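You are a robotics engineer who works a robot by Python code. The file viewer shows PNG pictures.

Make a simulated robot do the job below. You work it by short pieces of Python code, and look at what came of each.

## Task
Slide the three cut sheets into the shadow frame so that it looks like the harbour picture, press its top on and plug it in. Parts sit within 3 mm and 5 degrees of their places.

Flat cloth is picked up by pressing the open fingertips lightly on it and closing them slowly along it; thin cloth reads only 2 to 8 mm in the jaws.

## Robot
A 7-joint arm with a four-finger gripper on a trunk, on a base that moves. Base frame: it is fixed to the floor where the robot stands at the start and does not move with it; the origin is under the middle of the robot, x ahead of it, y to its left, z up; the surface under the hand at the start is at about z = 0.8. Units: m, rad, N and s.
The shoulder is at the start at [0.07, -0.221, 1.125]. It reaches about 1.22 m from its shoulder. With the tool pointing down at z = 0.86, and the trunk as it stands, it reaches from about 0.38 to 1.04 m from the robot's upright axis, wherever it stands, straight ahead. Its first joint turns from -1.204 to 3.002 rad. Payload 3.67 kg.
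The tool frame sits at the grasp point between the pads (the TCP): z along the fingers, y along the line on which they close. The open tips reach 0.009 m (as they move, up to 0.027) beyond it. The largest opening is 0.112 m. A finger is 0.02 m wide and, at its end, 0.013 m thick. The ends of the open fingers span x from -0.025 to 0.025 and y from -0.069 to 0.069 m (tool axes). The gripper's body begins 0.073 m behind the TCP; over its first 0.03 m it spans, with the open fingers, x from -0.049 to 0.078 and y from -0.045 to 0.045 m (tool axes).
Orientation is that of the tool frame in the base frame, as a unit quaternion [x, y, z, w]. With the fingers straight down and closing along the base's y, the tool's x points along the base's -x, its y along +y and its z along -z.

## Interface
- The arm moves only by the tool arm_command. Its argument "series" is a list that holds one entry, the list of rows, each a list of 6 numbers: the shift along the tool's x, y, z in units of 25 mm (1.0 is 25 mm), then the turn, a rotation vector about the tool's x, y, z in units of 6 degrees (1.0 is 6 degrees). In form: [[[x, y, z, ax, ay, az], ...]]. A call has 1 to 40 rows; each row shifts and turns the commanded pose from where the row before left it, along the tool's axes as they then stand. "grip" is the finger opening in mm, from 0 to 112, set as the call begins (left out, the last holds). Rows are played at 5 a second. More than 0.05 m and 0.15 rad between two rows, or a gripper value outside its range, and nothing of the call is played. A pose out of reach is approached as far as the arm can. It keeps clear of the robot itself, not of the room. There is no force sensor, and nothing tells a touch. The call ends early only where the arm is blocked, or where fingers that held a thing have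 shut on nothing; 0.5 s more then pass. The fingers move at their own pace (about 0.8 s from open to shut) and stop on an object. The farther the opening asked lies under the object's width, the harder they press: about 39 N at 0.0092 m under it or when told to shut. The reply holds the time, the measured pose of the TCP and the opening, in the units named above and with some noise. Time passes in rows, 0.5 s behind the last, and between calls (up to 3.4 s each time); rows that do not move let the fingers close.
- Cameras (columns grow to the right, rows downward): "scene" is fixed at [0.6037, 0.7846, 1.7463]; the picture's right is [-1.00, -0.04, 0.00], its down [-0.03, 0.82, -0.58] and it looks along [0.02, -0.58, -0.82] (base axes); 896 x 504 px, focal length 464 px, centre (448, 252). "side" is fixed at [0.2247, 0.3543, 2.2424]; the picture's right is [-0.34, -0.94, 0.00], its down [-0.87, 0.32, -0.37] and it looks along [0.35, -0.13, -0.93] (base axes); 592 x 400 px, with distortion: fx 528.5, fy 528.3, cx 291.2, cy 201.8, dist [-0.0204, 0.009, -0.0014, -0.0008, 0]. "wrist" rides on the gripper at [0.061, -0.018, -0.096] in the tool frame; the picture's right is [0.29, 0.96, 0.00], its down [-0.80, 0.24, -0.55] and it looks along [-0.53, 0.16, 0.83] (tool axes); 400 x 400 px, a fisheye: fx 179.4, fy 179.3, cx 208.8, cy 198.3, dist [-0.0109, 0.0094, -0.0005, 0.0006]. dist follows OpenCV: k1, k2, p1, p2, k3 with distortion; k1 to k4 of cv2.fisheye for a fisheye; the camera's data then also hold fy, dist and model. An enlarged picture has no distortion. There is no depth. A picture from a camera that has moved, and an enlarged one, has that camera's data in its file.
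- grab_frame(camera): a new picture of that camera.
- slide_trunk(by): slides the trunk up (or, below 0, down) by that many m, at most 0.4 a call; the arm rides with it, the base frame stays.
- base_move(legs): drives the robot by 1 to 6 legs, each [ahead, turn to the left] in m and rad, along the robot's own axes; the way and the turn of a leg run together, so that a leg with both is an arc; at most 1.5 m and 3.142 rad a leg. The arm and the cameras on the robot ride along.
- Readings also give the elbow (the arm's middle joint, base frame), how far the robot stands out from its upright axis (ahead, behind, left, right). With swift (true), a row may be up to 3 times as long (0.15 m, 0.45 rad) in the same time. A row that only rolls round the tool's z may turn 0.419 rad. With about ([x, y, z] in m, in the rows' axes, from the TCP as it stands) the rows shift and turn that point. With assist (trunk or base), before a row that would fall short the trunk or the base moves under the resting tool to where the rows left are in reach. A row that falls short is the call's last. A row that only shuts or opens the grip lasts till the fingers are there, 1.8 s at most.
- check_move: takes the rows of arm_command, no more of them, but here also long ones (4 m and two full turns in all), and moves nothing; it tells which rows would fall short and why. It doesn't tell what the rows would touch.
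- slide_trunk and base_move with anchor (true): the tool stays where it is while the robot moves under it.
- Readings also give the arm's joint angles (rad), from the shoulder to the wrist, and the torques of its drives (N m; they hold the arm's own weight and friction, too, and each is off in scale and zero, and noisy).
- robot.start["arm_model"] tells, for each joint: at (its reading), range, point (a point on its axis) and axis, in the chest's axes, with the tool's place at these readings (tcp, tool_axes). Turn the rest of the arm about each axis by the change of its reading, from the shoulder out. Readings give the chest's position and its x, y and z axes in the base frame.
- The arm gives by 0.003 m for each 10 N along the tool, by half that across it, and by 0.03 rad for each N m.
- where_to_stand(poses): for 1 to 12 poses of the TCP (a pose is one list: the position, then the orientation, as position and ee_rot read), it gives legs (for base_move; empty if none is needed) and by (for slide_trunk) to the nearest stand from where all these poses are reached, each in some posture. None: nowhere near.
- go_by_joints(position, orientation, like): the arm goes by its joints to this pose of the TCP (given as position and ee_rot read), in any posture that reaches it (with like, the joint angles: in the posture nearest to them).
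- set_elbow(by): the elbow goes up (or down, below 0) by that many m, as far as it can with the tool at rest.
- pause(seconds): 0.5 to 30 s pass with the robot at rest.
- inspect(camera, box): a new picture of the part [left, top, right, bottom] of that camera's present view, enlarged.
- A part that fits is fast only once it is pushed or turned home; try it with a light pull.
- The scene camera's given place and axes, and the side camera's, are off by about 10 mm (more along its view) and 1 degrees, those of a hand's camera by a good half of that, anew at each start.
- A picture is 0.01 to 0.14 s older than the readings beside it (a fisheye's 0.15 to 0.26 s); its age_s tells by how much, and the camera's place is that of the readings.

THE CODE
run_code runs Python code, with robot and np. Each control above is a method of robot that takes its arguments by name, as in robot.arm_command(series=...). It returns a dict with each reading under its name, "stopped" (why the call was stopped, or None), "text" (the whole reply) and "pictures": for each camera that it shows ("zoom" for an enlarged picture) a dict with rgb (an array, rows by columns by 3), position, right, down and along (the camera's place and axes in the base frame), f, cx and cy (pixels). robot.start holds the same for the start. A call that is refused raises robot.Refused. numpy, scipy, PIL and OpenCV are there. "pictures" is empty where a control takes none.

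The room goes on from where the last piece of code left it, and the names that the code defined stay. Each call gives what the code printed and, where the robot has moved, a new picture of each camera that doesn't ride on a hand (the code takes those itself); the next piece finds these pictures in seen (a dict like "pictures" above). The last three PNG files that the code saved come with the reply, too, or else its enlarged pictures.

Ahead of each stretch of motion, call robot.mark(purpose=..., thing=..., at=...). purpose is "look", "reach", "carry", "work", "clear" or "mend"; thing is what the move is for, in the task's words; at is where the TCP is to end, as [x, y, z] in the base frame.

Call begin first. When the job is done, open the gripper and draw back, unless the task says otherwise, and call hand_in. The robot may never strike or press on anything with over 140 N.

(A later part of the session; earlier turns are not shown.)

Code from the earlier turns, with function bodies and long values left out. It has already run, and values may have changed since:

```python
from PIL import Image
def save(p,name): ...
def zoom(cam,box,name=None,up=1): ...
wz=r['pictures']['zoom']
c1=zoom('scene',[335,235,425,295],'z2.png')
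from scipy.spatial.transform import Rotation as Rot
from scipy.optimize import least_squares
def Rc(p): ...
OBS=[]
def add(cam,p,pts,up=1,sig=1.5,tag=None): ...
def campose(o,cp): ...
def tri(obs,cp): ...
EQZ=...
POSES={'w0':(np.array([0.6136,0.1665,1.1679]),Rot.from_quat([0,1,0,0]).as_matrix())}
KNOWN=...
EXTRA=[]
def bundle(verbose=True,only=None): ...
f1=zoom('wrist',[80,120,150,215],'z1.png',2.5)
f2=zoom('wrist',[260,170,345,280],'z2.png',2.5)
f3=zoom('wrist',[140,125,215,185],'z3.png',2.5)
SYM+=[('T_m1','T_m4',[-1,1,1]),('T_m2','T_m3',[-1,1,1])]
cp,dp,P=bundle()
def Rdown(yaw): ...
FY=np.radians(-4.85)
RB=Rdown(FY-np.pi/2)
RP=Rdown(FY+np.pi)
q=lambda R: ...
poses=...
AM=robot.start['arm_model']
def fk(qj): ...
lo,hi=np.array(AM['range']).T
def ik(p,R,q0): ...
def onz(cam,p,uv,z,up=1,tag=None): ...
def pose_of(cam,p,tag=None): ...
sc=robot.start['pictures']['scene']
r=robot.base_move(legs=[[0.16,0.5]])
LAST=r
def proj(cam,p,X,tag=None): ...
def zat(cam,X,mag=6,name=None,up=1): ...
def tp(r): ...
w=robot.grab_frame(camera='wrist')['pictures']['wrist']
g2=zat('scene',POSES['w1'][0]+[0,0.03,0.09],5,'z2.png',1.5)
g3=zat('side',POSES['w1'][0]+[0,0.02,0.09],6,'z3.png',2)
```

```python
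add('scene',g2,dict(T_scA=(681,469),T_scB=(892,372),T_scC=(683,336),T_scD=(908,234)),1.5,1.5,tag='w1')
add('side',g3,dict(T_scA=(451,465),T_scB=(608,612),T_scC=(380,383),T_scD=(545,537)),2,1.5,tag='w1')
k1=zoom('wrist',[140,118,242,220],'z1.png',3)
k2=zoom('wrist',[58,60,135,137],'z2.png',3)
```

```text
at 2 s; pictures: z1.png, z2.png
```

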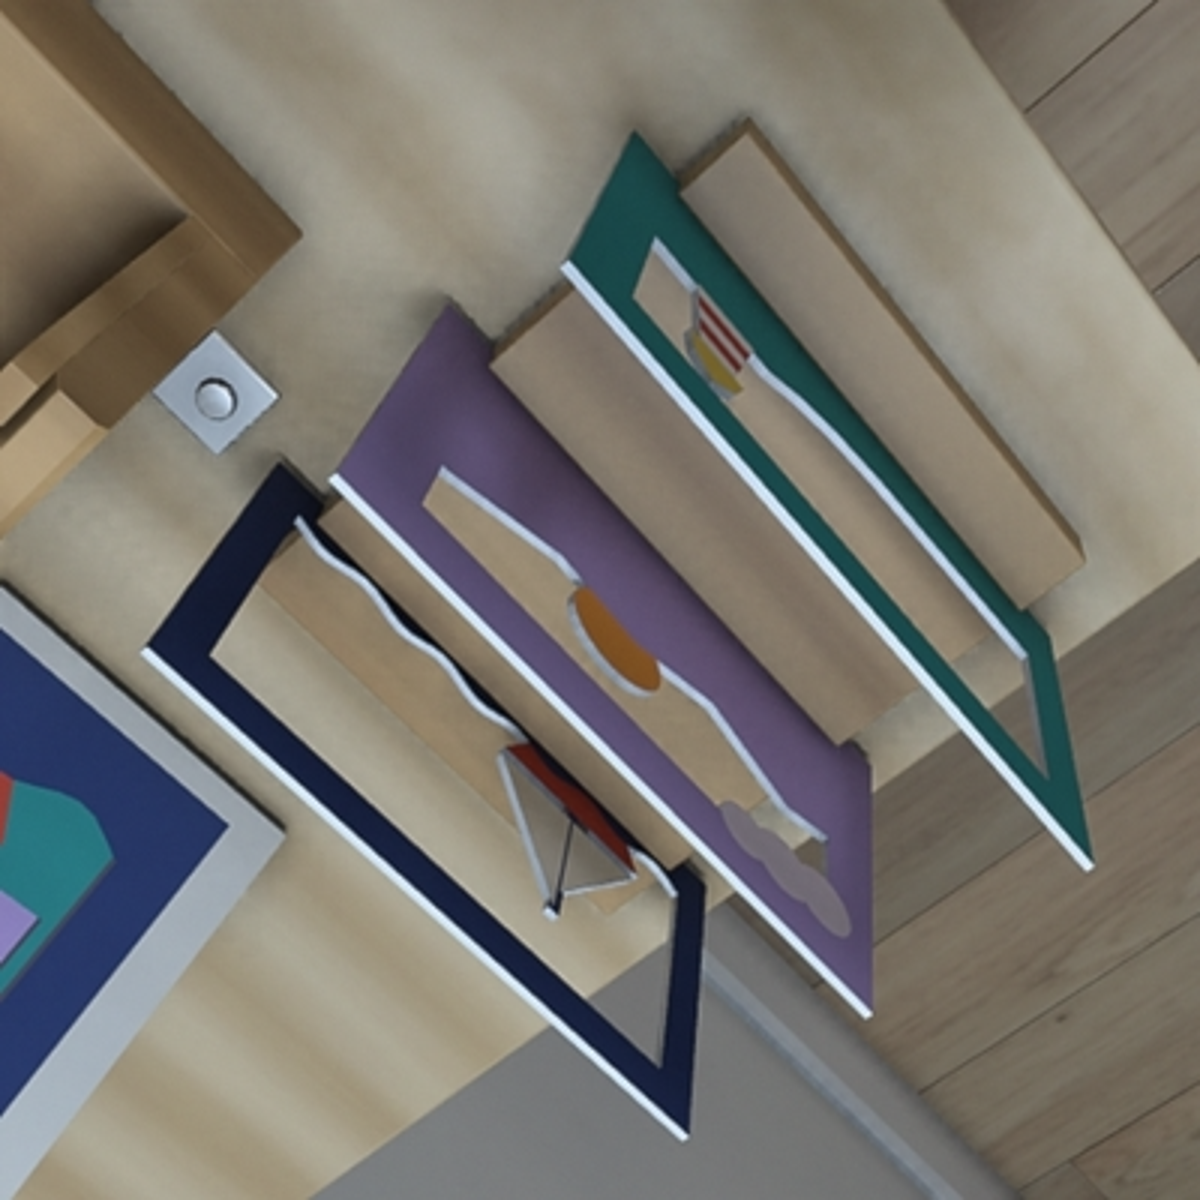

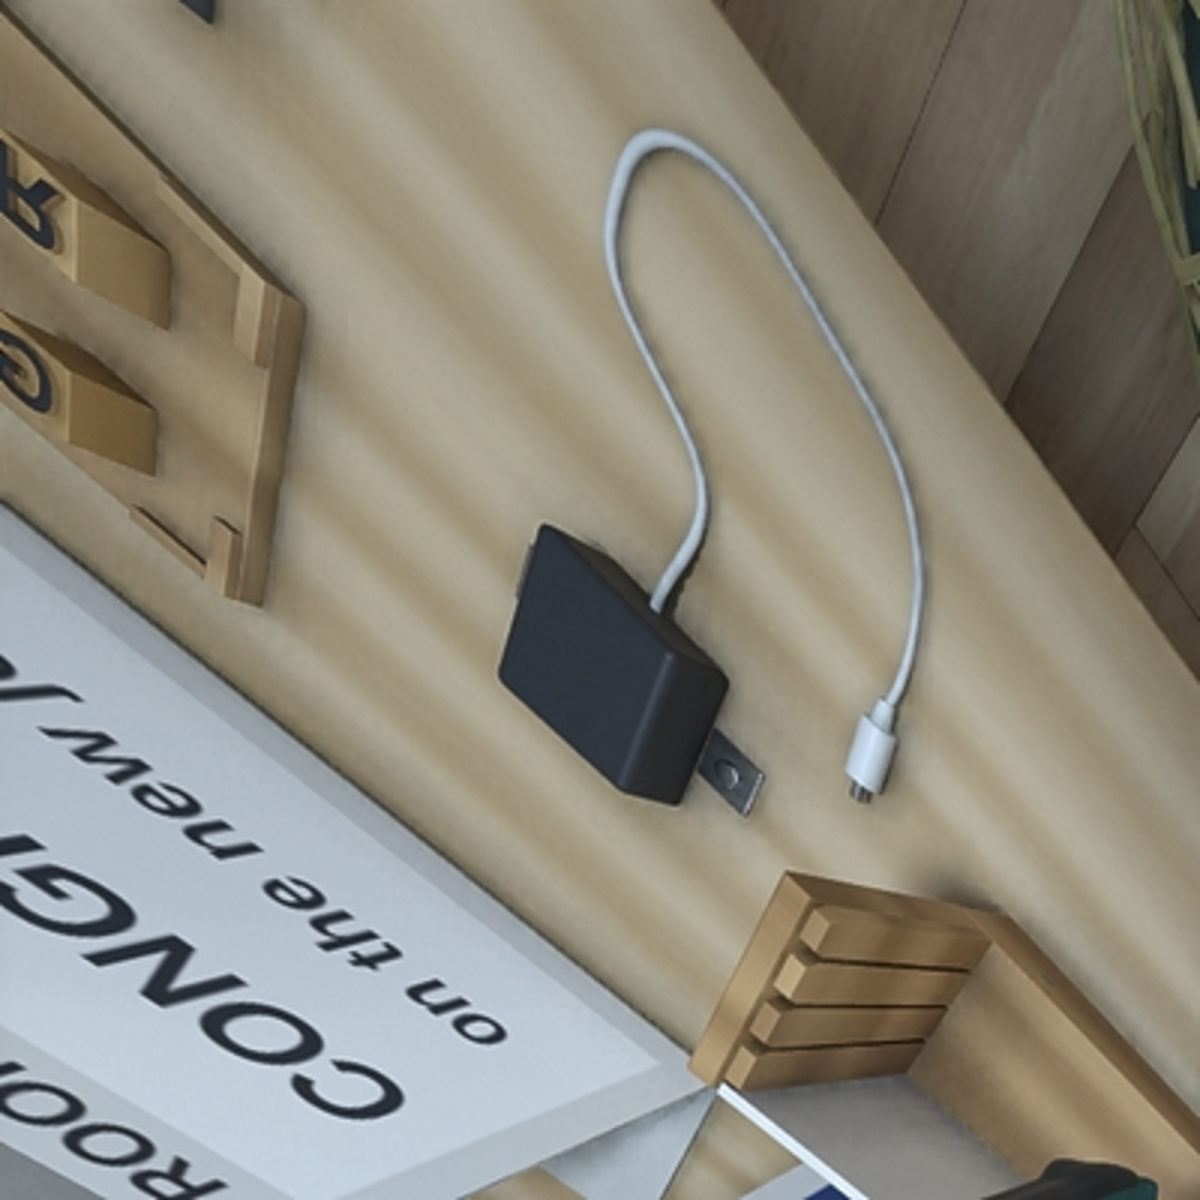

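```python
add('wrist',k1,dict(tR=(564,265),tL=(1091,867),pR=(333,478),pL=(870,1016),nR=(145,651),nL=(686,1137),scrL=(215,401),plLf=(280,397),plLb=(216,453),bFL=(302,235),inFL=(189,214),hBL=(286,831),pBL=(871,765),nBL=(706,882),tBL=(1048,634)),3,0.8,tag='w1')
add('wrist',k2,dict(adLf=(763,773),adLb=(744,813),inFR=(993,941),inBR=(908,1073),wR=(722,1087)),3,1.0,tag='w1')
cp,dp,P=bundle(only=lambda n:not n.startswith(('T_m','T_p')))
for s in 'npt':
    d=P[s+'L']-P[s+'R'];print(s,(P[s+'L']+P[s+'R'])/2,np.linalg.norm(d),np.degrees(np.arctan2(-d[0],d[1])))
for a_,b_ in [('wL','wR'),('bFL','bFR'),('topFLin','topFRin'),('inFL','inFR')]:
    d=P[a_]-P[b_];print(a_,(P[a_]+P[b_])/2,np.linalg.norm(d),np.degrees(np.arctan2(-d[0],d[1])))
```

```text
scene [-0.0031 -0.0017  0.0081 -0.0241  0.0089  0.0123] [0.0015 0.0016 0.0021 0.0018 0.0021 0.0018]
side [-0.0016  0.0038 -0.0034  0.0079 -0.0002  0.0007] [0.0025 0.0024 0.0028 0.002  0.002  0.0017]
wrist [-0.004   0.0021  0.0012  0.001  -0.0033  0.0018] [0.0003 0.0005 0.0009 0.0025 0.0021 0.0015]
w0 [-0.0001  0.     -0.0003  0.0002  0.0001  0.0004]
w1 [ 0.0001 -0.      0.0003 -0.0005 -0.0001 -0.0002]
T_scA [-0.019   0.0402 -0.0868] [0.0001 0.0008 0.0013]
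T_scB [ 0.019   0.0402 -0.0868] [0.0002 0.0008 0.0013]
T_scC [-0.019   0.0401 -0.1291] [0.0002 0.0008 0.0014]
T_scD [ 0.019   0.0401 -0.1291] [0.0002 0.0008 0.0014]
T_tipP [0.     0.0678 0.0078] [0.0003 0.0012 0.0013]
adL [0.7585 0.1189 0.8054] [0.0014 0.0011 0.002 ]
adLb [0.7707 0.1275 0.8018] [0.0013 0.0011 0.0018]
adLf [0.7476 0.1292 0.8018] [0.0013 0.001  0.0018]
bFL [0.7303 0.4225 0.8005] [0.0012 0.0009 0.0018]
bFR [0.714  0.2387 0.8005] [0.0012 0.0008 0.0018]
btFR [0.7139 0.2388 0.8453] [0.0012 0.0008 0.0017]
hBL [0.8629 0.5169 0.8033] [0.0021 0.0013 0.0033]
hTL [0.9736 0.5079 0.9955] [0.0022 0.0013 0.0034]
hTR [0.9513 0.2295 0.995 ] [0.0022 0.0015 0.0034]
inBR [0.8042 0.2486 0.8444] [0.0018 0.0027 0.0048]
inFL [0.7291 0.4049 0.8453] [0.0011 0.0009 0.0017]
inFR [0.7156 0.2564 0.8453] [0.0011 0.0009 0.0017]
knob [ 0.9364 -0.2787  0.8445] [0.0021 0.0022 0.0026]
lidBR [ 0.9949 -0.3721  0.8213] [0.0023 0.0024 0.002 ]
lidFL [ 0.8786 -0.1874  0.8212] [0.0018 0.0017 0.002 ]
lidFLb [ 0.8786 -0.1875  0.8005] [0.0018 0.0017 0.0018]
lidFR [ 0.8933 -0.379   0.8213] [0.0021 0.0023 0.002 ]
nBL [0.7907 0.6108 0.8041] [0.0014 0.0012 0.002 ]
nL [0.7888 0.611  0.9202] [0.0011 0.0011 0.0014]
nR [0.7751 0.4518 0.9203] [0.0011 0.0009 0.0014]
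pBL [0.7308 0.6161 0.8046] [0.0012 0.0012 0.002 ]
pL [0.7341 0.6157 0.9203] [0.001  0.0011 0.0014]
pR [0.7205 0.4565 0.9203] [0.0009 0.0008 0.0014]
plLb [0.7883 0.4396 0.8013] [0.0045 0.0011 0.0104]
plLf [0.7651 0.4418 0.8019] [0.0013 0.001  0.0018]
plRb [0.7681 0.2117 0.8018] [0.0014 0.001  0.0018]
plRf [0.7446 0.2139 0.8018] [0.0013 0.001  0.0018]
prBR [ 0.8831 -0.1445  0.8023] [0.0027 0.0026 0.0047]
prTR [ 0.9831 -0.1534  0.9771] [0.0027 0.0025 0.0038]
rkFL [0.6486 0.6077 0.8174] [0.0011 0.0011 0.002 ]
rkFLb [0.6487 0.6078 0.8004] [0.0011 0.0011 0.0018]
scrL [0.7758 0.4318 0.8054] [0.0013 0.001  0.002 ]
scrR [0.7573 0.2222 0.8053] [0.0014 0.001  0.002 ]
sock [0.7167 0.2762 0.8279] [0.0012 0.0009 0.0019]
tBL [0.671  0.621  0.8042] [0.0011 0.0012 0.0019]
tL [0.6742 0.6208 0.9203] [0.0009 0.0011 0.0014]
tR [0.6608 0.4616 0.9203] [0.0008 0.0008 0.0014]
tip [0.7234 0.1673 0.8052] [0.0013 0.0011 0.0022]
topFLin [0.7294 0.4122 0.9466] [0.001  0.0008 0.0015]
topFRin [0.7149 0.2485 0.9467] [0.0009 0.0008 0.0014]
wL [0.8205 0.4029 0.947 ] [0.0011 0.0009 0.0015]
wR [0.8066 0.2429 0.9471] [0.0011 0.0008 0.0014]
n [0.7819 0.5314 0.9203] 0.15971646007591406 -4.944221920361701
p [0.7273 0.5361 0.9203] 0.1597717069443939 -4.878976731720927
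t [0.6675 0.5412 0.9203] 0.159726657368787 -4.8428760519504
wL [0.8136 0.3229 0.947 ] 0.16056954206149873 -4.959681006382388
bFL [0.7221 0.3306 0.8005] 0.18447610568259853 -5.070868157520512
topFLin [0.7221 0.3304 0.9466] 0.16442889843916686 -5.050775649385525
inFL [0.7224 0.3307 0.8453] 0.14913245086451593 -5.204834296027593
at 2 s; pictures: none, as the robot has not moved
```

```python
from scipy.spatial.transform import Slerp
FY=np.radians(-4.93);RB=Rdown(FY-np.pi/2);RP=Rdown(FY+np.pi)
U=np.array([np.cos(FY),np.sin(FY),0]);V=np.array([-np.sin(FY),np.cos(FY),0]);Z=np.array([0,0,1.])
CMD=[np.array([0.6121,0.4802,1.1675]),Rdown(np.pi+0.503)]
def path(pts,R1=None,v=0.035,w=0.12,blend=0.03,rspan=(0,1),nmin=2,start=None):
    p0,R0=start if start is not None else CMD
    R1=R0 if R1 is None else R1
    W=[p0]+[np.array(p,float) for p in pts];C=[W[0]]
    for i in range(1,len(W)-1):
        a_,b_,c_=W[i-1],W[i],W[i+1];bl=blend[i-1] if np.ndim(blend) else blend
        la,lc=np.linalg.norm(b_-a_),np.linalg.norm(c_-b_)
        A=b_+(a_-b_)/la*min(bl,la*(0.5 if i>1 else 1));B=b_+(c_-b_)/lc*min(bl,lc*(0.5 if i<len(W)-2 else 1))
        for t in np.linspace(0,1,12): C.append((1-t)**2*A+2*t*(1-t)*b_+t*t*B)
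    C.append(W[-1]);C=np.array(C);s=np.r_[0,np.cumsum(np.linalg.norm(np.diff(C,axis=0),axis=1)+1e-9)]
    ang=np.linalg.norm(Rot.from_matrix(R0.T@R1).as_rotvec())/(rspan[1]-rspan[0])
    n=nmin
    while True:
        k=np.arange(n)+0.5;wt=np.minimum(1,np.minimum(k,n-k)/2.5);wt/=wt.sum()
        if wt.max()*s[-1]<=v and wt.max()*ang<=w: break
        n+=1
    fr=np.clip(np.cumsum(wt),0,1);sl=Slerp([0,1],Rot.from_matrix([R0,R1]))
    return [(np.array([np.interp(f*s[-1],s,C[:,j]) for j in range(3)]),sl(np.clip((f-rspan[0])/(rspan[1]-rspan[0]),0,1)).as_matrix()) for f in fr]
def rows_of(seq):
    p,R=CMD;rows=[]
    for p1,R1 in seq:
        rows.append([float(x) for x in np.r_[R.T@(p1-p)/0.025,Rot.from_matrix(R.T@R1).as_rotvec()/np.radians(6)]]);p,R=p1,R1
    return rows
LOG=[]
def play(seq,grip=None,check=False):
    global LAST
    rows=rows_of(seq)
    if check:
        t=robot.check_move(series=[rows])['text']
        if 'every row' not in t: print(t);raise RuntimeError('short')
    kw={} if grip is None else dict(grip=grip)
    r=robot.arm_command(series=[rows],**kw);LAST=r
    CMD[0],CMD[1]=seq[-1][0].copy(),seq[-1][1].copy()
    p,R=tp(r);LOG.append((CMD[0].copy(),CMD[1].copy(),{k:v for k,v in r.items() if k!='pictures'}))
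    print(len(rows),'rows t',r['time_s'],'stopped',r['stopped'],'pos',p,'err mm',(p-CMD[0])*1000,'rot mrad',Rot.from_matrix(R@CMD[1].T).as_rotvec()*1000,'gap',r['finger_gap'])
    print('   q',r['joint angles'],'tau',r['joint torques'],'chest',r['chest position'])
    return r
def wpic(name='z1.png'):
    w=robot.grab_frame(camera='wrist')['pictures']['wrist'];Image.fromarray(w['rgb']).resize((1000,1000),Image.BICUBIC).save(name);return w
GP=np.array([0.7254,0.5363,0.933])
robot.mark(purpose='reach',thing='purple cut sheet',at=[float(x) for x in GP])
r=play(path([GP+Z*0.09,GP+Z*0.035],RB,blend=0.04,rspan=(0,0.9)),grip=30,check=True)
print(r['text'],r['pictures'].keys())
POSES['w2']=tp(r)
w=wpic();print('cam in tool',POSES['w2'][1].T@(w['position']-POSES['w2'][0]))
g2=zat('scene',POSES['w2'][0]+[0,0.03,0.04],3.5,'z2.png',1.5)
```

```text
12 rows t 5.2 stopped None pos [0.7271 0.5379 0.9675] err mm [ 1.7  1.6 -0.5] rot mrad [ 1.4736  1.352  -0.2428] gap 0.03
   q [2.299, -0.103, 0.682, 1.524, -0.545, -0.937, -0.082] tau [42.61, 10.11, 8.58, -12.51, -0.03, -0.12, -0.04] chest [0.1547, 0.0393, 1.1251]
time_s: 5.2
position: [0.7271, 0.5379, 0.9675]
ee_rot: [-0.676, 0.737, 0.001, 0.0]
finger_gap: 0.03
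joint angles: [2.299, -0.103, 0.682, 1.524, -0.545, -0.937, -0.082]
joint torques: [42.61, 10.11, 8.58, -12.51, -0.03, -0.12, -0.04]
elbow: [0.6396, 0.1447, 1.4473]
joints allow a turn about the tool's z of: [1.047, -3.316]
trunk travel left (down, up): [-0.573, 0.267]
robot x, y, heading: [0.1543, 0.0391, 0.506]
stands out: [0.808, 0.28, 0.3, 0.3]
chest position: [0.1547, 0.0393, 1.1251]
chest axes: [[0.8761, 0.4822, -0.0003], [-0.4822, 0.8761, 0.0003], [0.0005, -0.0001, 1.0]] dict_keys([])
cam in tool [ 0.0597 -0.0146 -0.096 ]
at 5 s; pictures: scene, side, z1.png, z2.png
```

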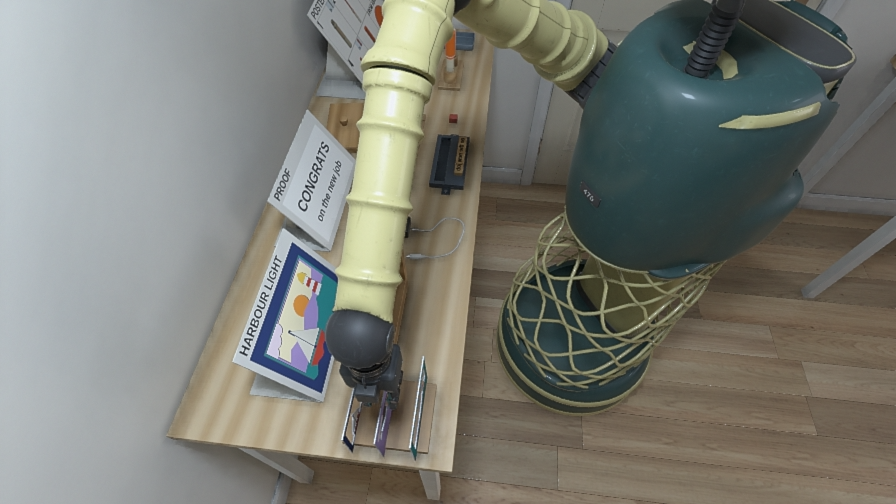

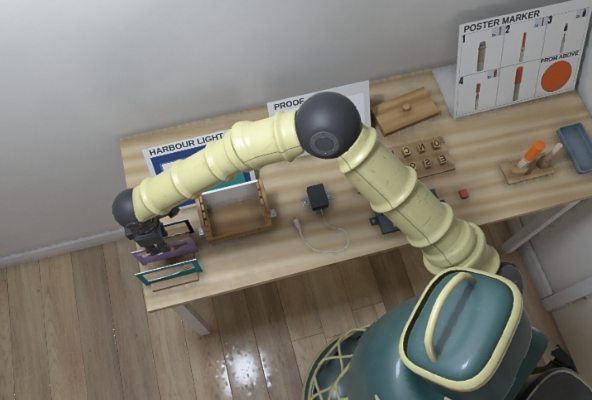

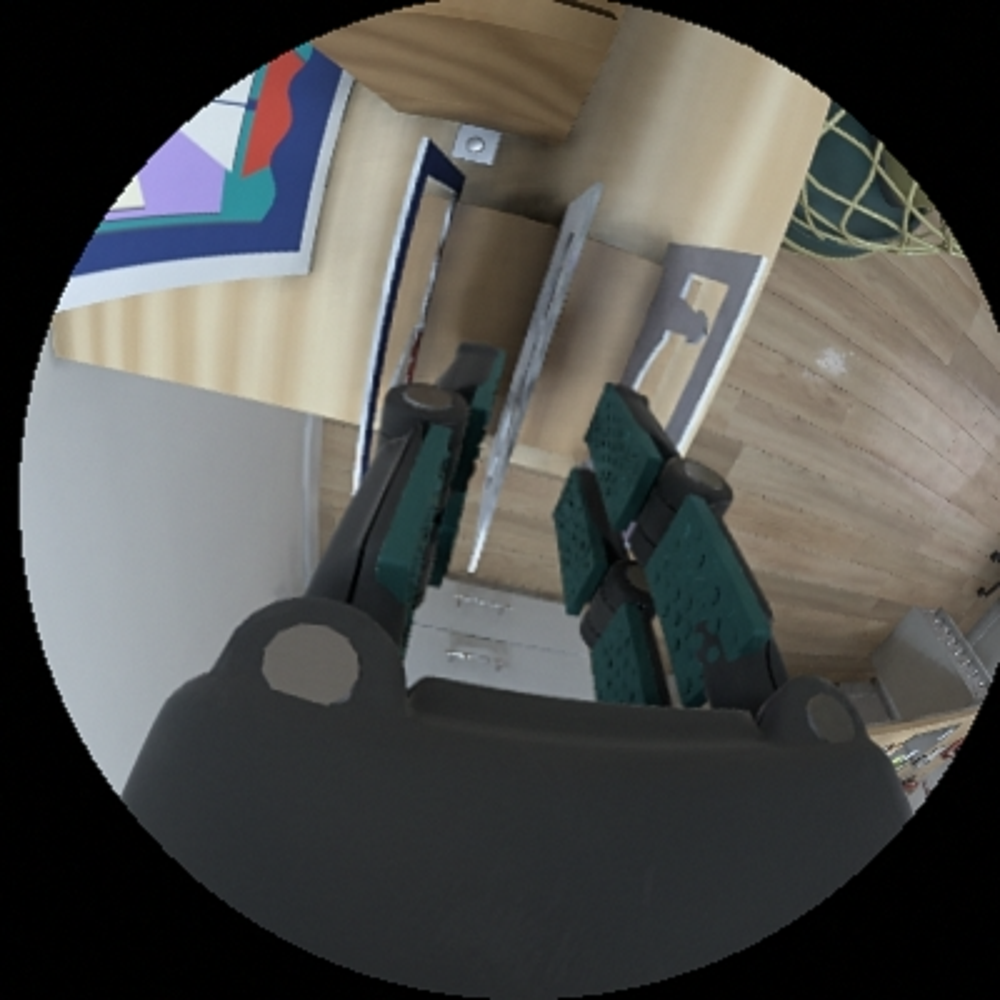

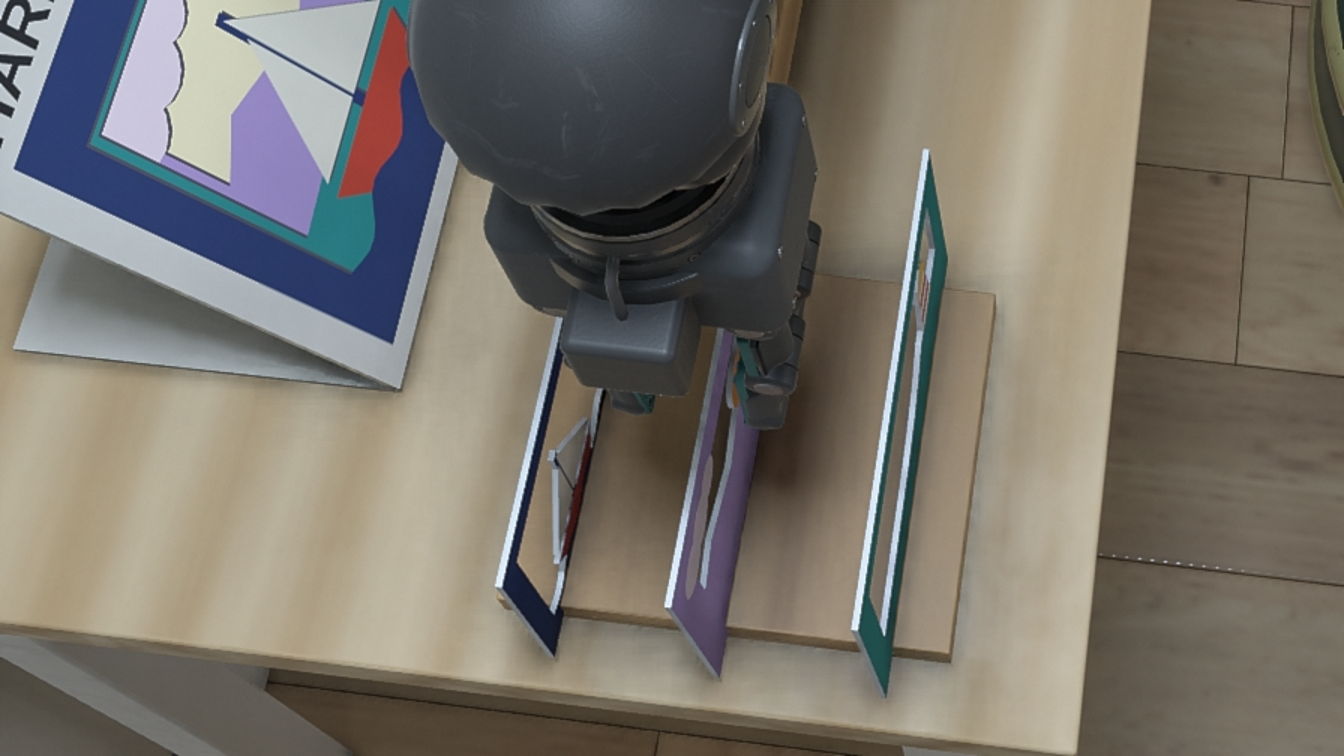

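```python
WL=[(tp(robot.start),robot.start['pictures']['wrist']),(POSES['w1'],k1),(POSES['w2'],w)]
for (p,R),pic in WL: print(R.T@(pic['position']-p),Rot.from_matrix(R.T@Rc(pic)).as_rotvec())
m1=zoom('wrist',[160,35,250,110],'z1.png',3)
m2=zoom('wrist',[165,130,275,240],'z2.png',3)
m3=zoom('wrist',[255,75,320,140],'z3.png',2)
```

```text
[ 0.0615 -0.0166 -0.0954] [-0.5038 -0.3751  1.2394]
[ 0.0601 -0.0172 -0.096 ] [-0.5043 -0.3708  1.2389]
[ 0.0597 -0.0146 -0.096 ] [-0.5031 -0.376   1.2379]
at 5 s; pictures: z1.png, z2.png, z3.png
```

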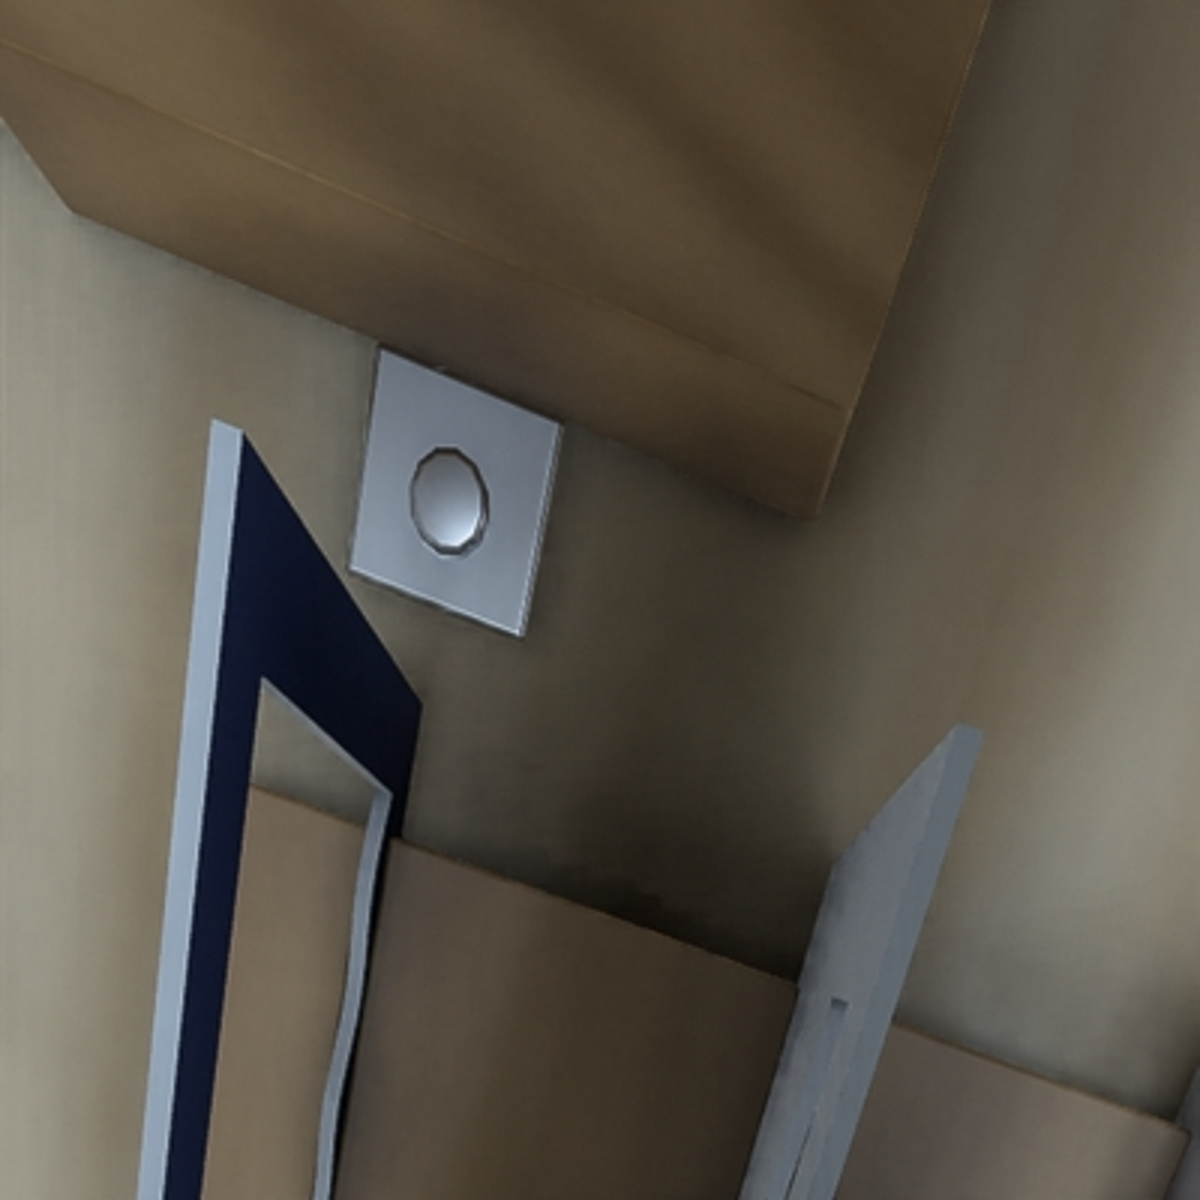

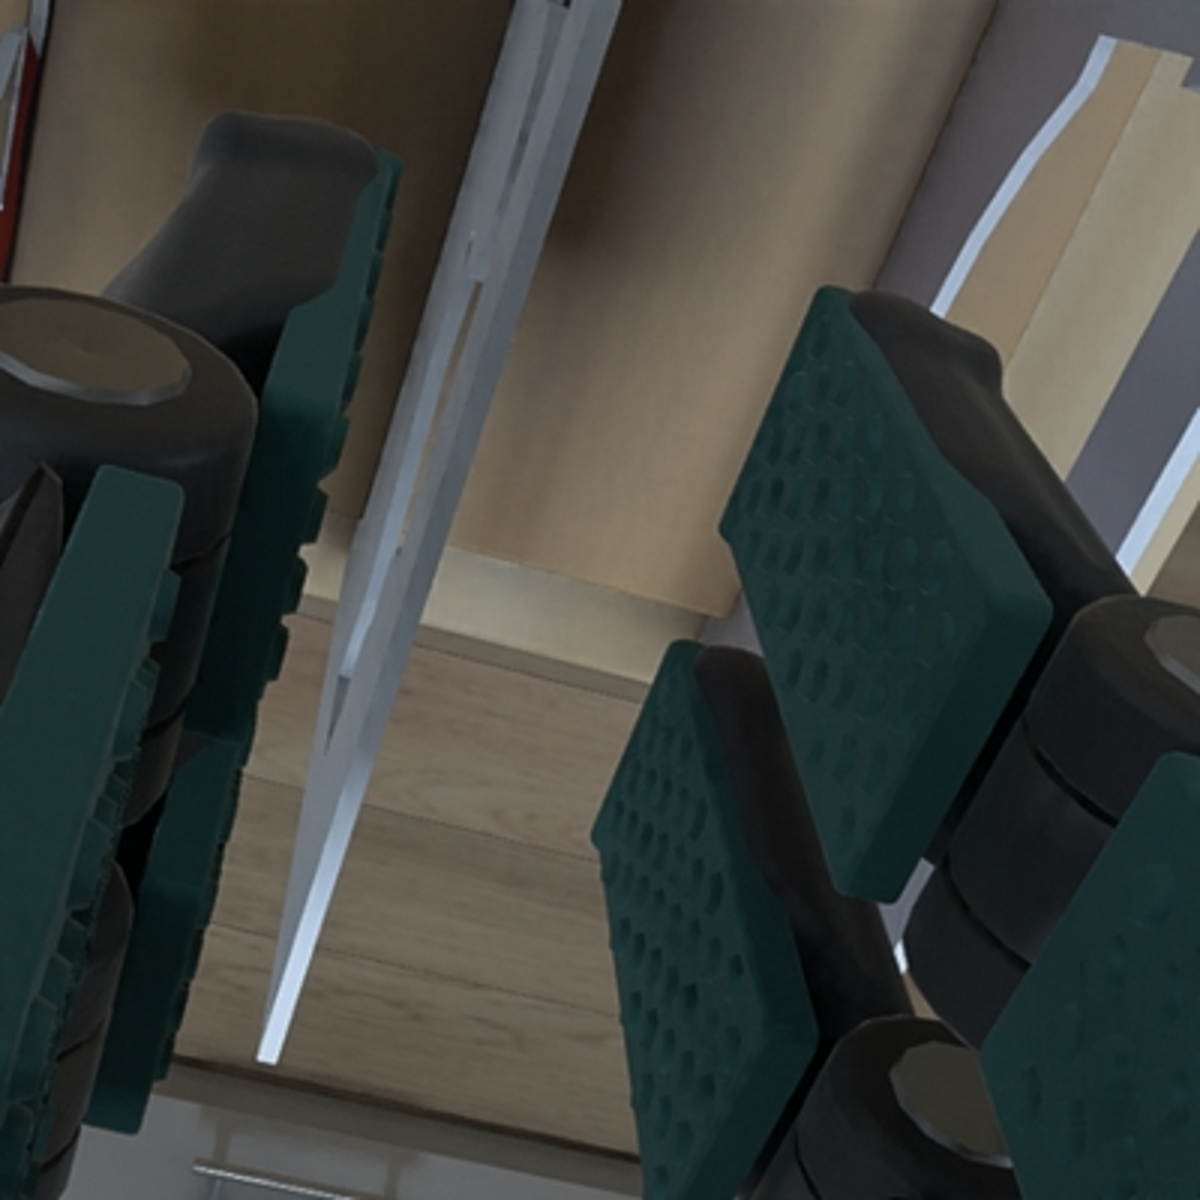

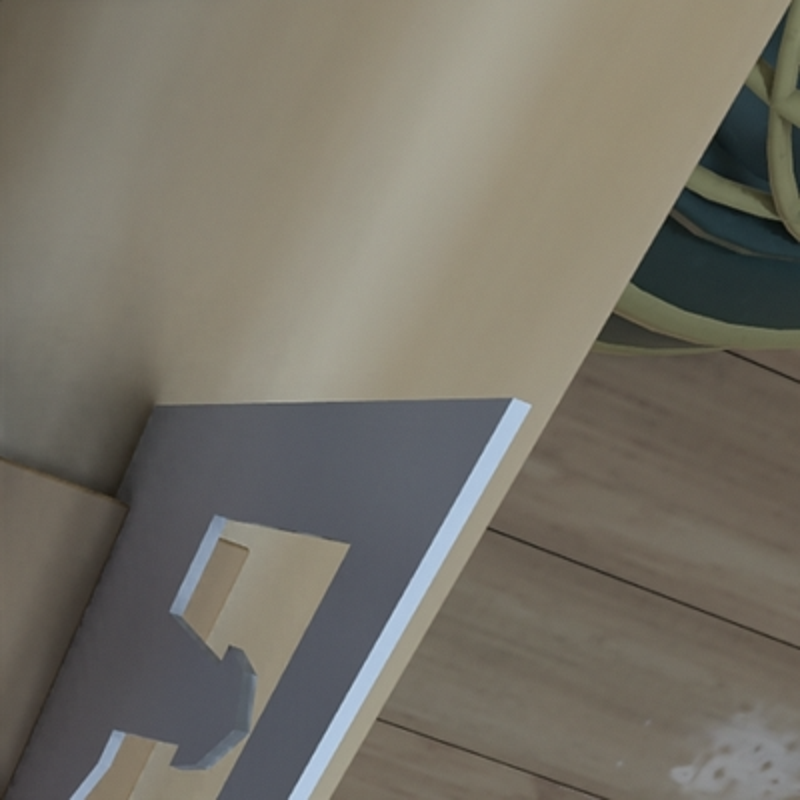

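```python
def mount():
    global CT,CR
    CT=np.mean([R.T@(pic['position']-p) for (p,R),pic in WL],axis=0)
    CR=Rot.from_matrix([R.T@Rc(pic) for (p,R),pic in WL]).mean().as_matrix()
def tcp_of(pic):
    R=Rc(pic)@CR.T;return pic['position']-R@CT,R
mount()
WP={'w0':wz,'w1':k1,'w2':m1}
for t,pic in WP.items(): POSES[t]=tcp_of(pic);print(t,POSES[t][0])
add('wrist',m1,dict(nR=(228,425),pR=(968,728),plLb=(351,569),plLf=(523,636),scrL=(447,498),bFL=(818,519),bBL=(72,211)),3,1.0,tag='w2')
add('wrist',m2,dict(pL=(268,1063)),3,0.7,tag='w2')
add('wrist',m2,dict(T_q1=(821,283),T_q2=(718,530),T_q3=(674,639),T_q4=(590,836),T_r1=(403,158)),3,1.3,tag='w2')
add('wrist',m3,dict(tR=(523,402)),2,1.0,tag='w2')
add('scene',g2,dict(T_scC=(780,252),T_scD=(804,120),T_scA=(794,300),T_scB=(817,171)),1.5,1.3,tag='w2')
for i,x in enumerate([0.0248,0.005,-0.005,-0.0248]): KNOWN[f'T_q{i+1}']=(np.array([x,0.015,0.026]),np.array([0.0003,0.001,0.003]))
KNOWN['T_r1']=(np.array([0.0248,-0.015,0.026]),np.array([0.0003,0.001,0.003]))
SYM+=[('T_q1','T_r1',[1,-1,1]),('T_q1','T_q4',[-1,1,1]),('T_q2','T_q3',[-1,1,1])]
EQZ[0].append('bBL')
cp,dp,P=bundle(only=lambda n:n.startswith(('T_q','T_r','T_p1','b','sock','tip','knob')))
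def report():
    for s in 'npt':
        d=P[s+'L']-P[s+'R'];print(s,(P[s+'L']+P[s+'R'])/2,np.linalg.norm(d),np.degrees(np.arctan2(-d[0],d[1])),'bottom centre',P[s+'BL']+U*0.0012-V*0.08)
    for a_,b_ in [('wL','wR'),('bFL','bFR'),('topFLin','topFRin'),('inFL','inFR')]:
        d=P[a_]-P[b_];print(a_,(P[a_]+P[b_])/2,np.linalg.norm(d),np.degrees(np.arctan2(-d[0],d[1])))
report()
print(POSES['w2'][0]+dp['w2'][:3]-CMD[0],Rot.from_matrix(POSES['w2'][1]@CMD[1].T).as_rotvec())
```

```text
w0 [0.6126 0.1655 1.1678]
w1 [0.6124 0.4797 1.1667]
w2 [0.7258 0.5389 0.9677]
scene [-0.0039 -0.0028  0.0056 -0.0254  0.01    0.0141] [0.0012 0.0014 0.0019 0.0014 0.0015 0.0014]
side [-0.0006  0.0036 -0.0069  0.0075 -0.0003  0.0029] [0.0017 0.0018 0.0026 0.0014 0.0014 0.0015]
wrist [-0.0046  0.001   0.001   0.0001 -0.0036  0.0028] [0.0002 0.0004 0.0007 0.0015 0.0017 0.0014]
w0 [ 0.0003  0.     -0.0003  0.0004  0.001   0.0003]
w1 [-0.0002  0.0009  0.0005 -0.0001 -0.0016 -0.0004]
w2 [-0.     -0.0011 -0.0002 -0.0004  0.0002  0.0001]
T_p1 [0.0248 0.056  0.0086] [0.0002 0.0003 0.0006]
T_q1 [0.0249 0.0151 0.0263] [0.0001 0.0002 0.0007]
T_q2 [0.005  0.0151 0.0264] [0.0002 0.0003 0.0008]
T_q3 [-0.005   0.0151  0.0264] [0.0002 0.0003 0.0008]
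T_q4 [-0.0248  0.0151  0.0263] [0.0002 0.0002 0.0007]
T_r1 [ 0.0248 -0.0151  0.0263] [0.0002 0.0002 0.0007]
bBL [0.8243 0.4151 0.7989] [0.0007 0.0009 0.0013]
bFL [0.7307 0.4227 0.799 ] [0.0006 0.0008 0.0013]
bFR [0.714  0.2383 0.7989] [0.0007 0.0007 0.0013]
btFR [0.7139 0.2384 0.844 ] [0.0007 0.0007 0.0014]
knob [ 0.9361 -0.2812  0.8428] [0.0018 0.002  0.0024]
sock [0.7169 0.2759 0.8264] [0.0007 0.0008 0.0015]
tip [0.7234 0.1667 0.8038] [0.0009 0.001  0.0018]
n [0.7829 0.5316 0.9191] 0.16044299277061452 -5.060988080093839 bottom centre [0.7862 0.5317 0.8025]
p [0.7281 0.5365 0.9192] 0.16039493812579528 -4.950580756914799 bottom centre [0.7261 0.5371 0.803 ]
t [0.668  0.5418 0.9192] 0.16033243798815527 -4.985245968773879 bottom centre [0.666  0.5422 0.8025]
wL [0.8141 0.3224 0.9461] 0.16107577616218657 -5.107351661945159
bFL [0.7223 0.3305 0.7989] 0.18522229448735025 -5.155134622870086
topFLin [0.7224 0.3301 0.9457] 0.16497355161162638 -5.176197748676635
inFL [0.7226 0.3305 0.844 ] 0.1495729870929125 -5.327624150617502
[ 0.0003  0.0015 -0.0004] [ 0.0026 -0.0005 -0.0001]
at 5 s; pictures: none, as the robot has not moved
```

```python
GPc=CMD[0]+np.array([0.0004,-0.001,-0.0353])
r=play(path([GPc],v=0.015))
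r=play([(CMD[0],CMD[1])],grip=0)
def snap(tag,name='z1.png'):
    w=wpic(name);WL.append((tp(LAST),w));WP[tag]=w;RD[tag]=tp(LAST);CM[tag]=(CMD[0].copy(),CMD[1].copy());mount();rebase()
    print(tag,'cam-derived minus cmd',(tcp_of(w)[0]-CMD[0])*1000,Rot.from_matrix(tcp_of(w)[1]@CMD[1].T).as_rotvec()*1000)
    return w
RD={'w0':WL[0][0],'w1':WL[1][0],'w2':WL[2][0]};CM={}
def rebase():
    for t,pic in WP.items():
        a_,b_=tcp_of(pic),RD[t]
        POSES[t]=((a_[0]+b_[0])/2,Rot.from_matrix([a_[1],b_[1]]).mean().as_matrix())
    for o in OBS:
        if o['cam']=='wrist':
            p,R=POSES[o['tag']];o['pos']=p+R@CT;o['R']=R@CR
w=snap('w3')
m1=zoom('wrist',[185,55,300,170],'z2.png',3)
g2=zat('scene',CMD[0]+[0,0.03,-0.03],5,'z3.png',1.5)
```

```text
4 rows t 6.4 stopped None pos [0.7262 0.5363 0.9317] err mm [ 0.4  1.  -1. ] rot mrad [ 1.4736  1.352  -0.2428] gap 0.03
   q [2.265, -0.119, 0.658, 1.532, -0.555, -0.888, -0.075] tau [41.67, 11.36, 7.81, -12.06, -0.03, -0.17, -0.21] chest [0.1544, 0.0394, 1.1251]
1 rows t 7.1 stopped None pos [0.7261 0.5362 0.9315] err mm [ 0.3  0.9 -1.2] rot mrad [ 0.1216  2.8256 -0.2428] gap 0.0017
   q [2.264, -0.119, 0.658, 1.532, -0.555, -0.888, -0.077] tau [43.1, 11.17, 8.95, -12.56, -0.15, -0.27, -0.04] chest [0.1543, 0.0394, 1.1251]
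w3 cam-derived minus cmd [ 0.9098  2.5754 -0.2168] [ 2.3703  2.3163 -1.0531]
at 7 s; pictures: scene, side, z1.png, z2.png, z3.png
```

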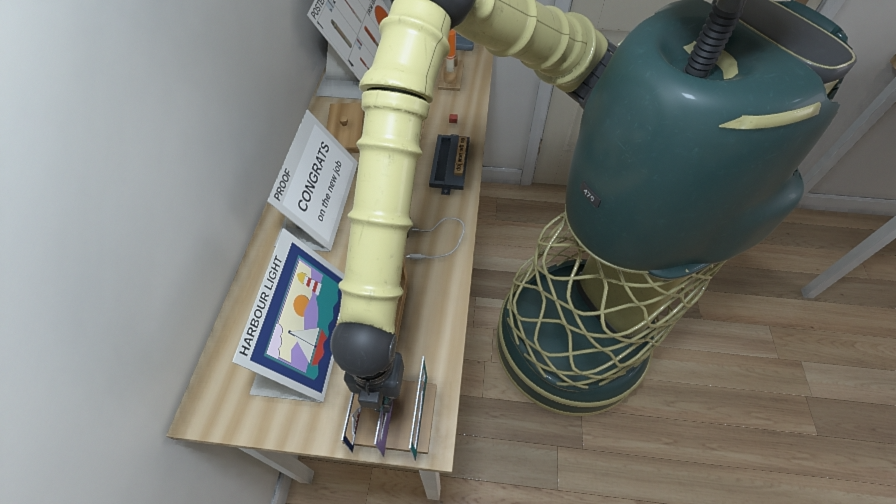

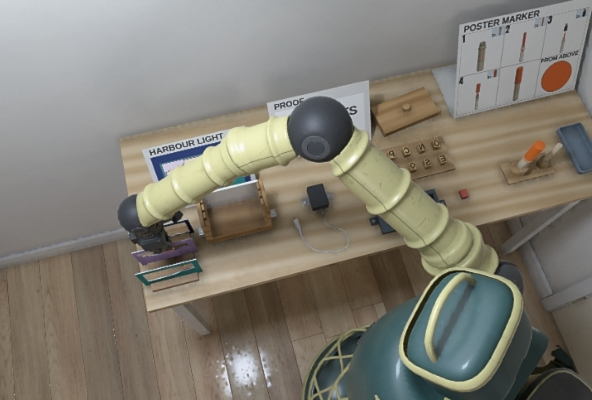

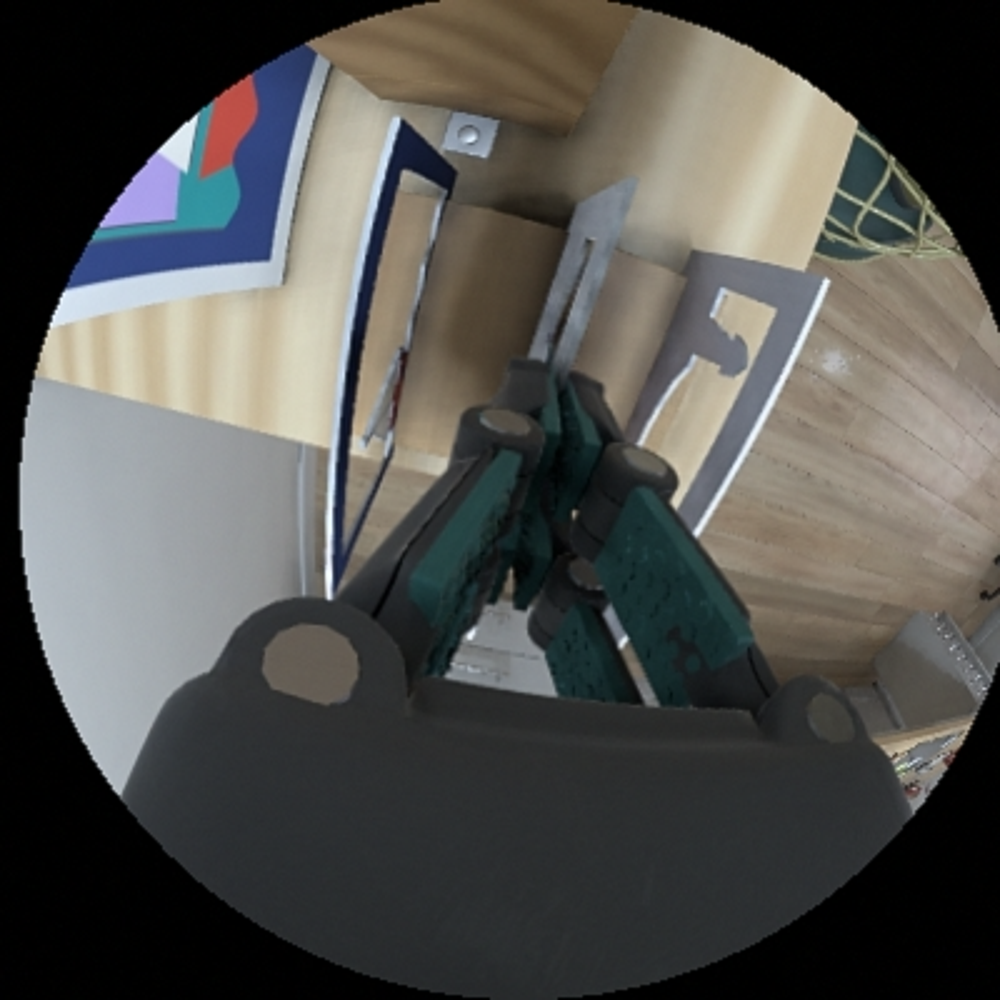

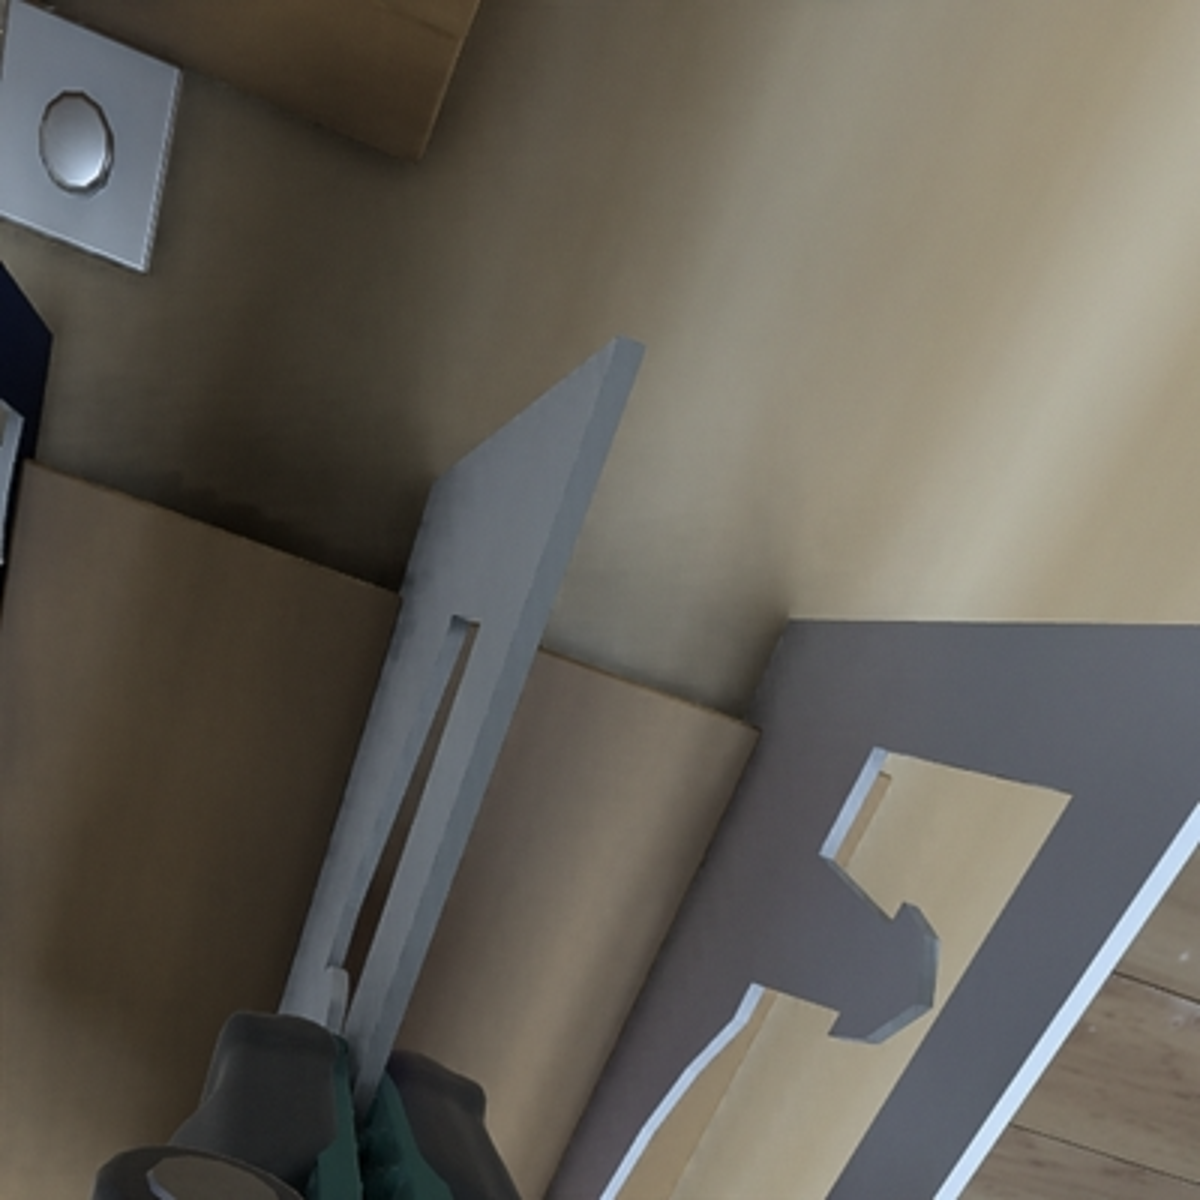

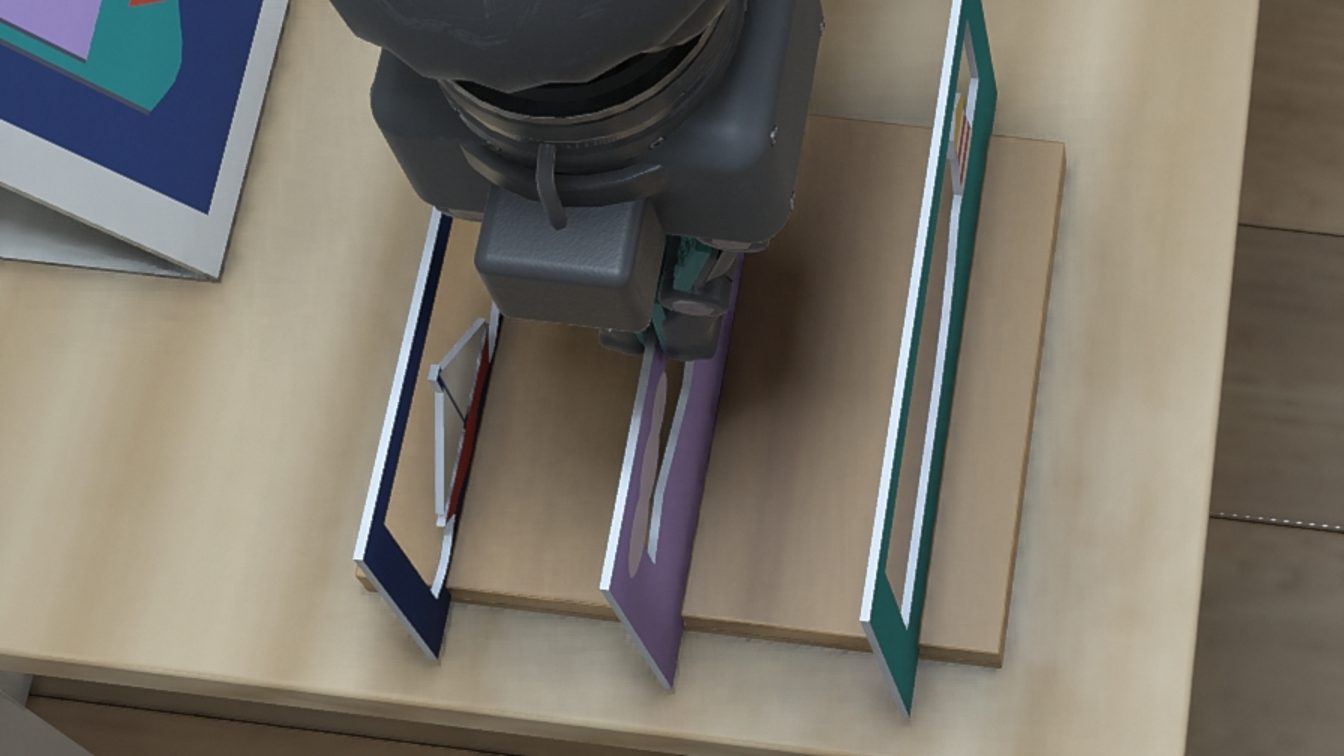

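```python
add('wrist',m1,dict(plLf=(147,271),scrL=(74,142),bFL=(421,161)),3,1.0,tag='w3')
add('scene',g2,dict(T_scC=(773,134),T_scA=(792,201),T_scB=(822,24)),1.5,1.3,tag='w3')
held_p=m1
OFF=np.array([0.0005,0.0014,-0.0006])
F0=np.array([0.7224,0.3304,0])
S=F0+U*0.0645-OFF;S[2]=GPc[2]+0.152
robot.mark(purpose='carry',thing='purple cut sheet',at=[float(S[0]),float(S[1]),0.973])
top=GPc[2]+0.175
r=play(path([[GPc[0],GPc[1],top],[S[0],S[1],top],S],blend=[0.03,0.02],v=0.03),check=True)
w=snap('w4')
m1=zoom('wrist',[195,50,275,115],'z2.png',3)
g2=zat('scene',[0.79,0.40,0.97],6,'z3.png',1.5)
```

```text
16 rows t 8.2 stopped stopped in row 4: the held thing left the tool; the commanded pose is now the measured one pos [0.7239 0.5334 1.0095] err mm [-62.2614 209.943  -75.2   ] rot mrad [ 1.352  -1.4736 -0.2428] gap 0.0001
   q [2.344, -0.084, 0.703, 1.518, -0.525, -0.99, -0.096] tau [40.19, 11.21, 8.57, -13.25, 0.03, -0.13, -0.14] chest [0.1542, 0.0391, 1.124]
w4 cam-derived minus cmd [-61.1605 212.3907 -76.0047] [ 2.836  -1.3035 -1.197 ]
at 8 s; pictures: scene, side, z1.png, z2.png, z3.png
```

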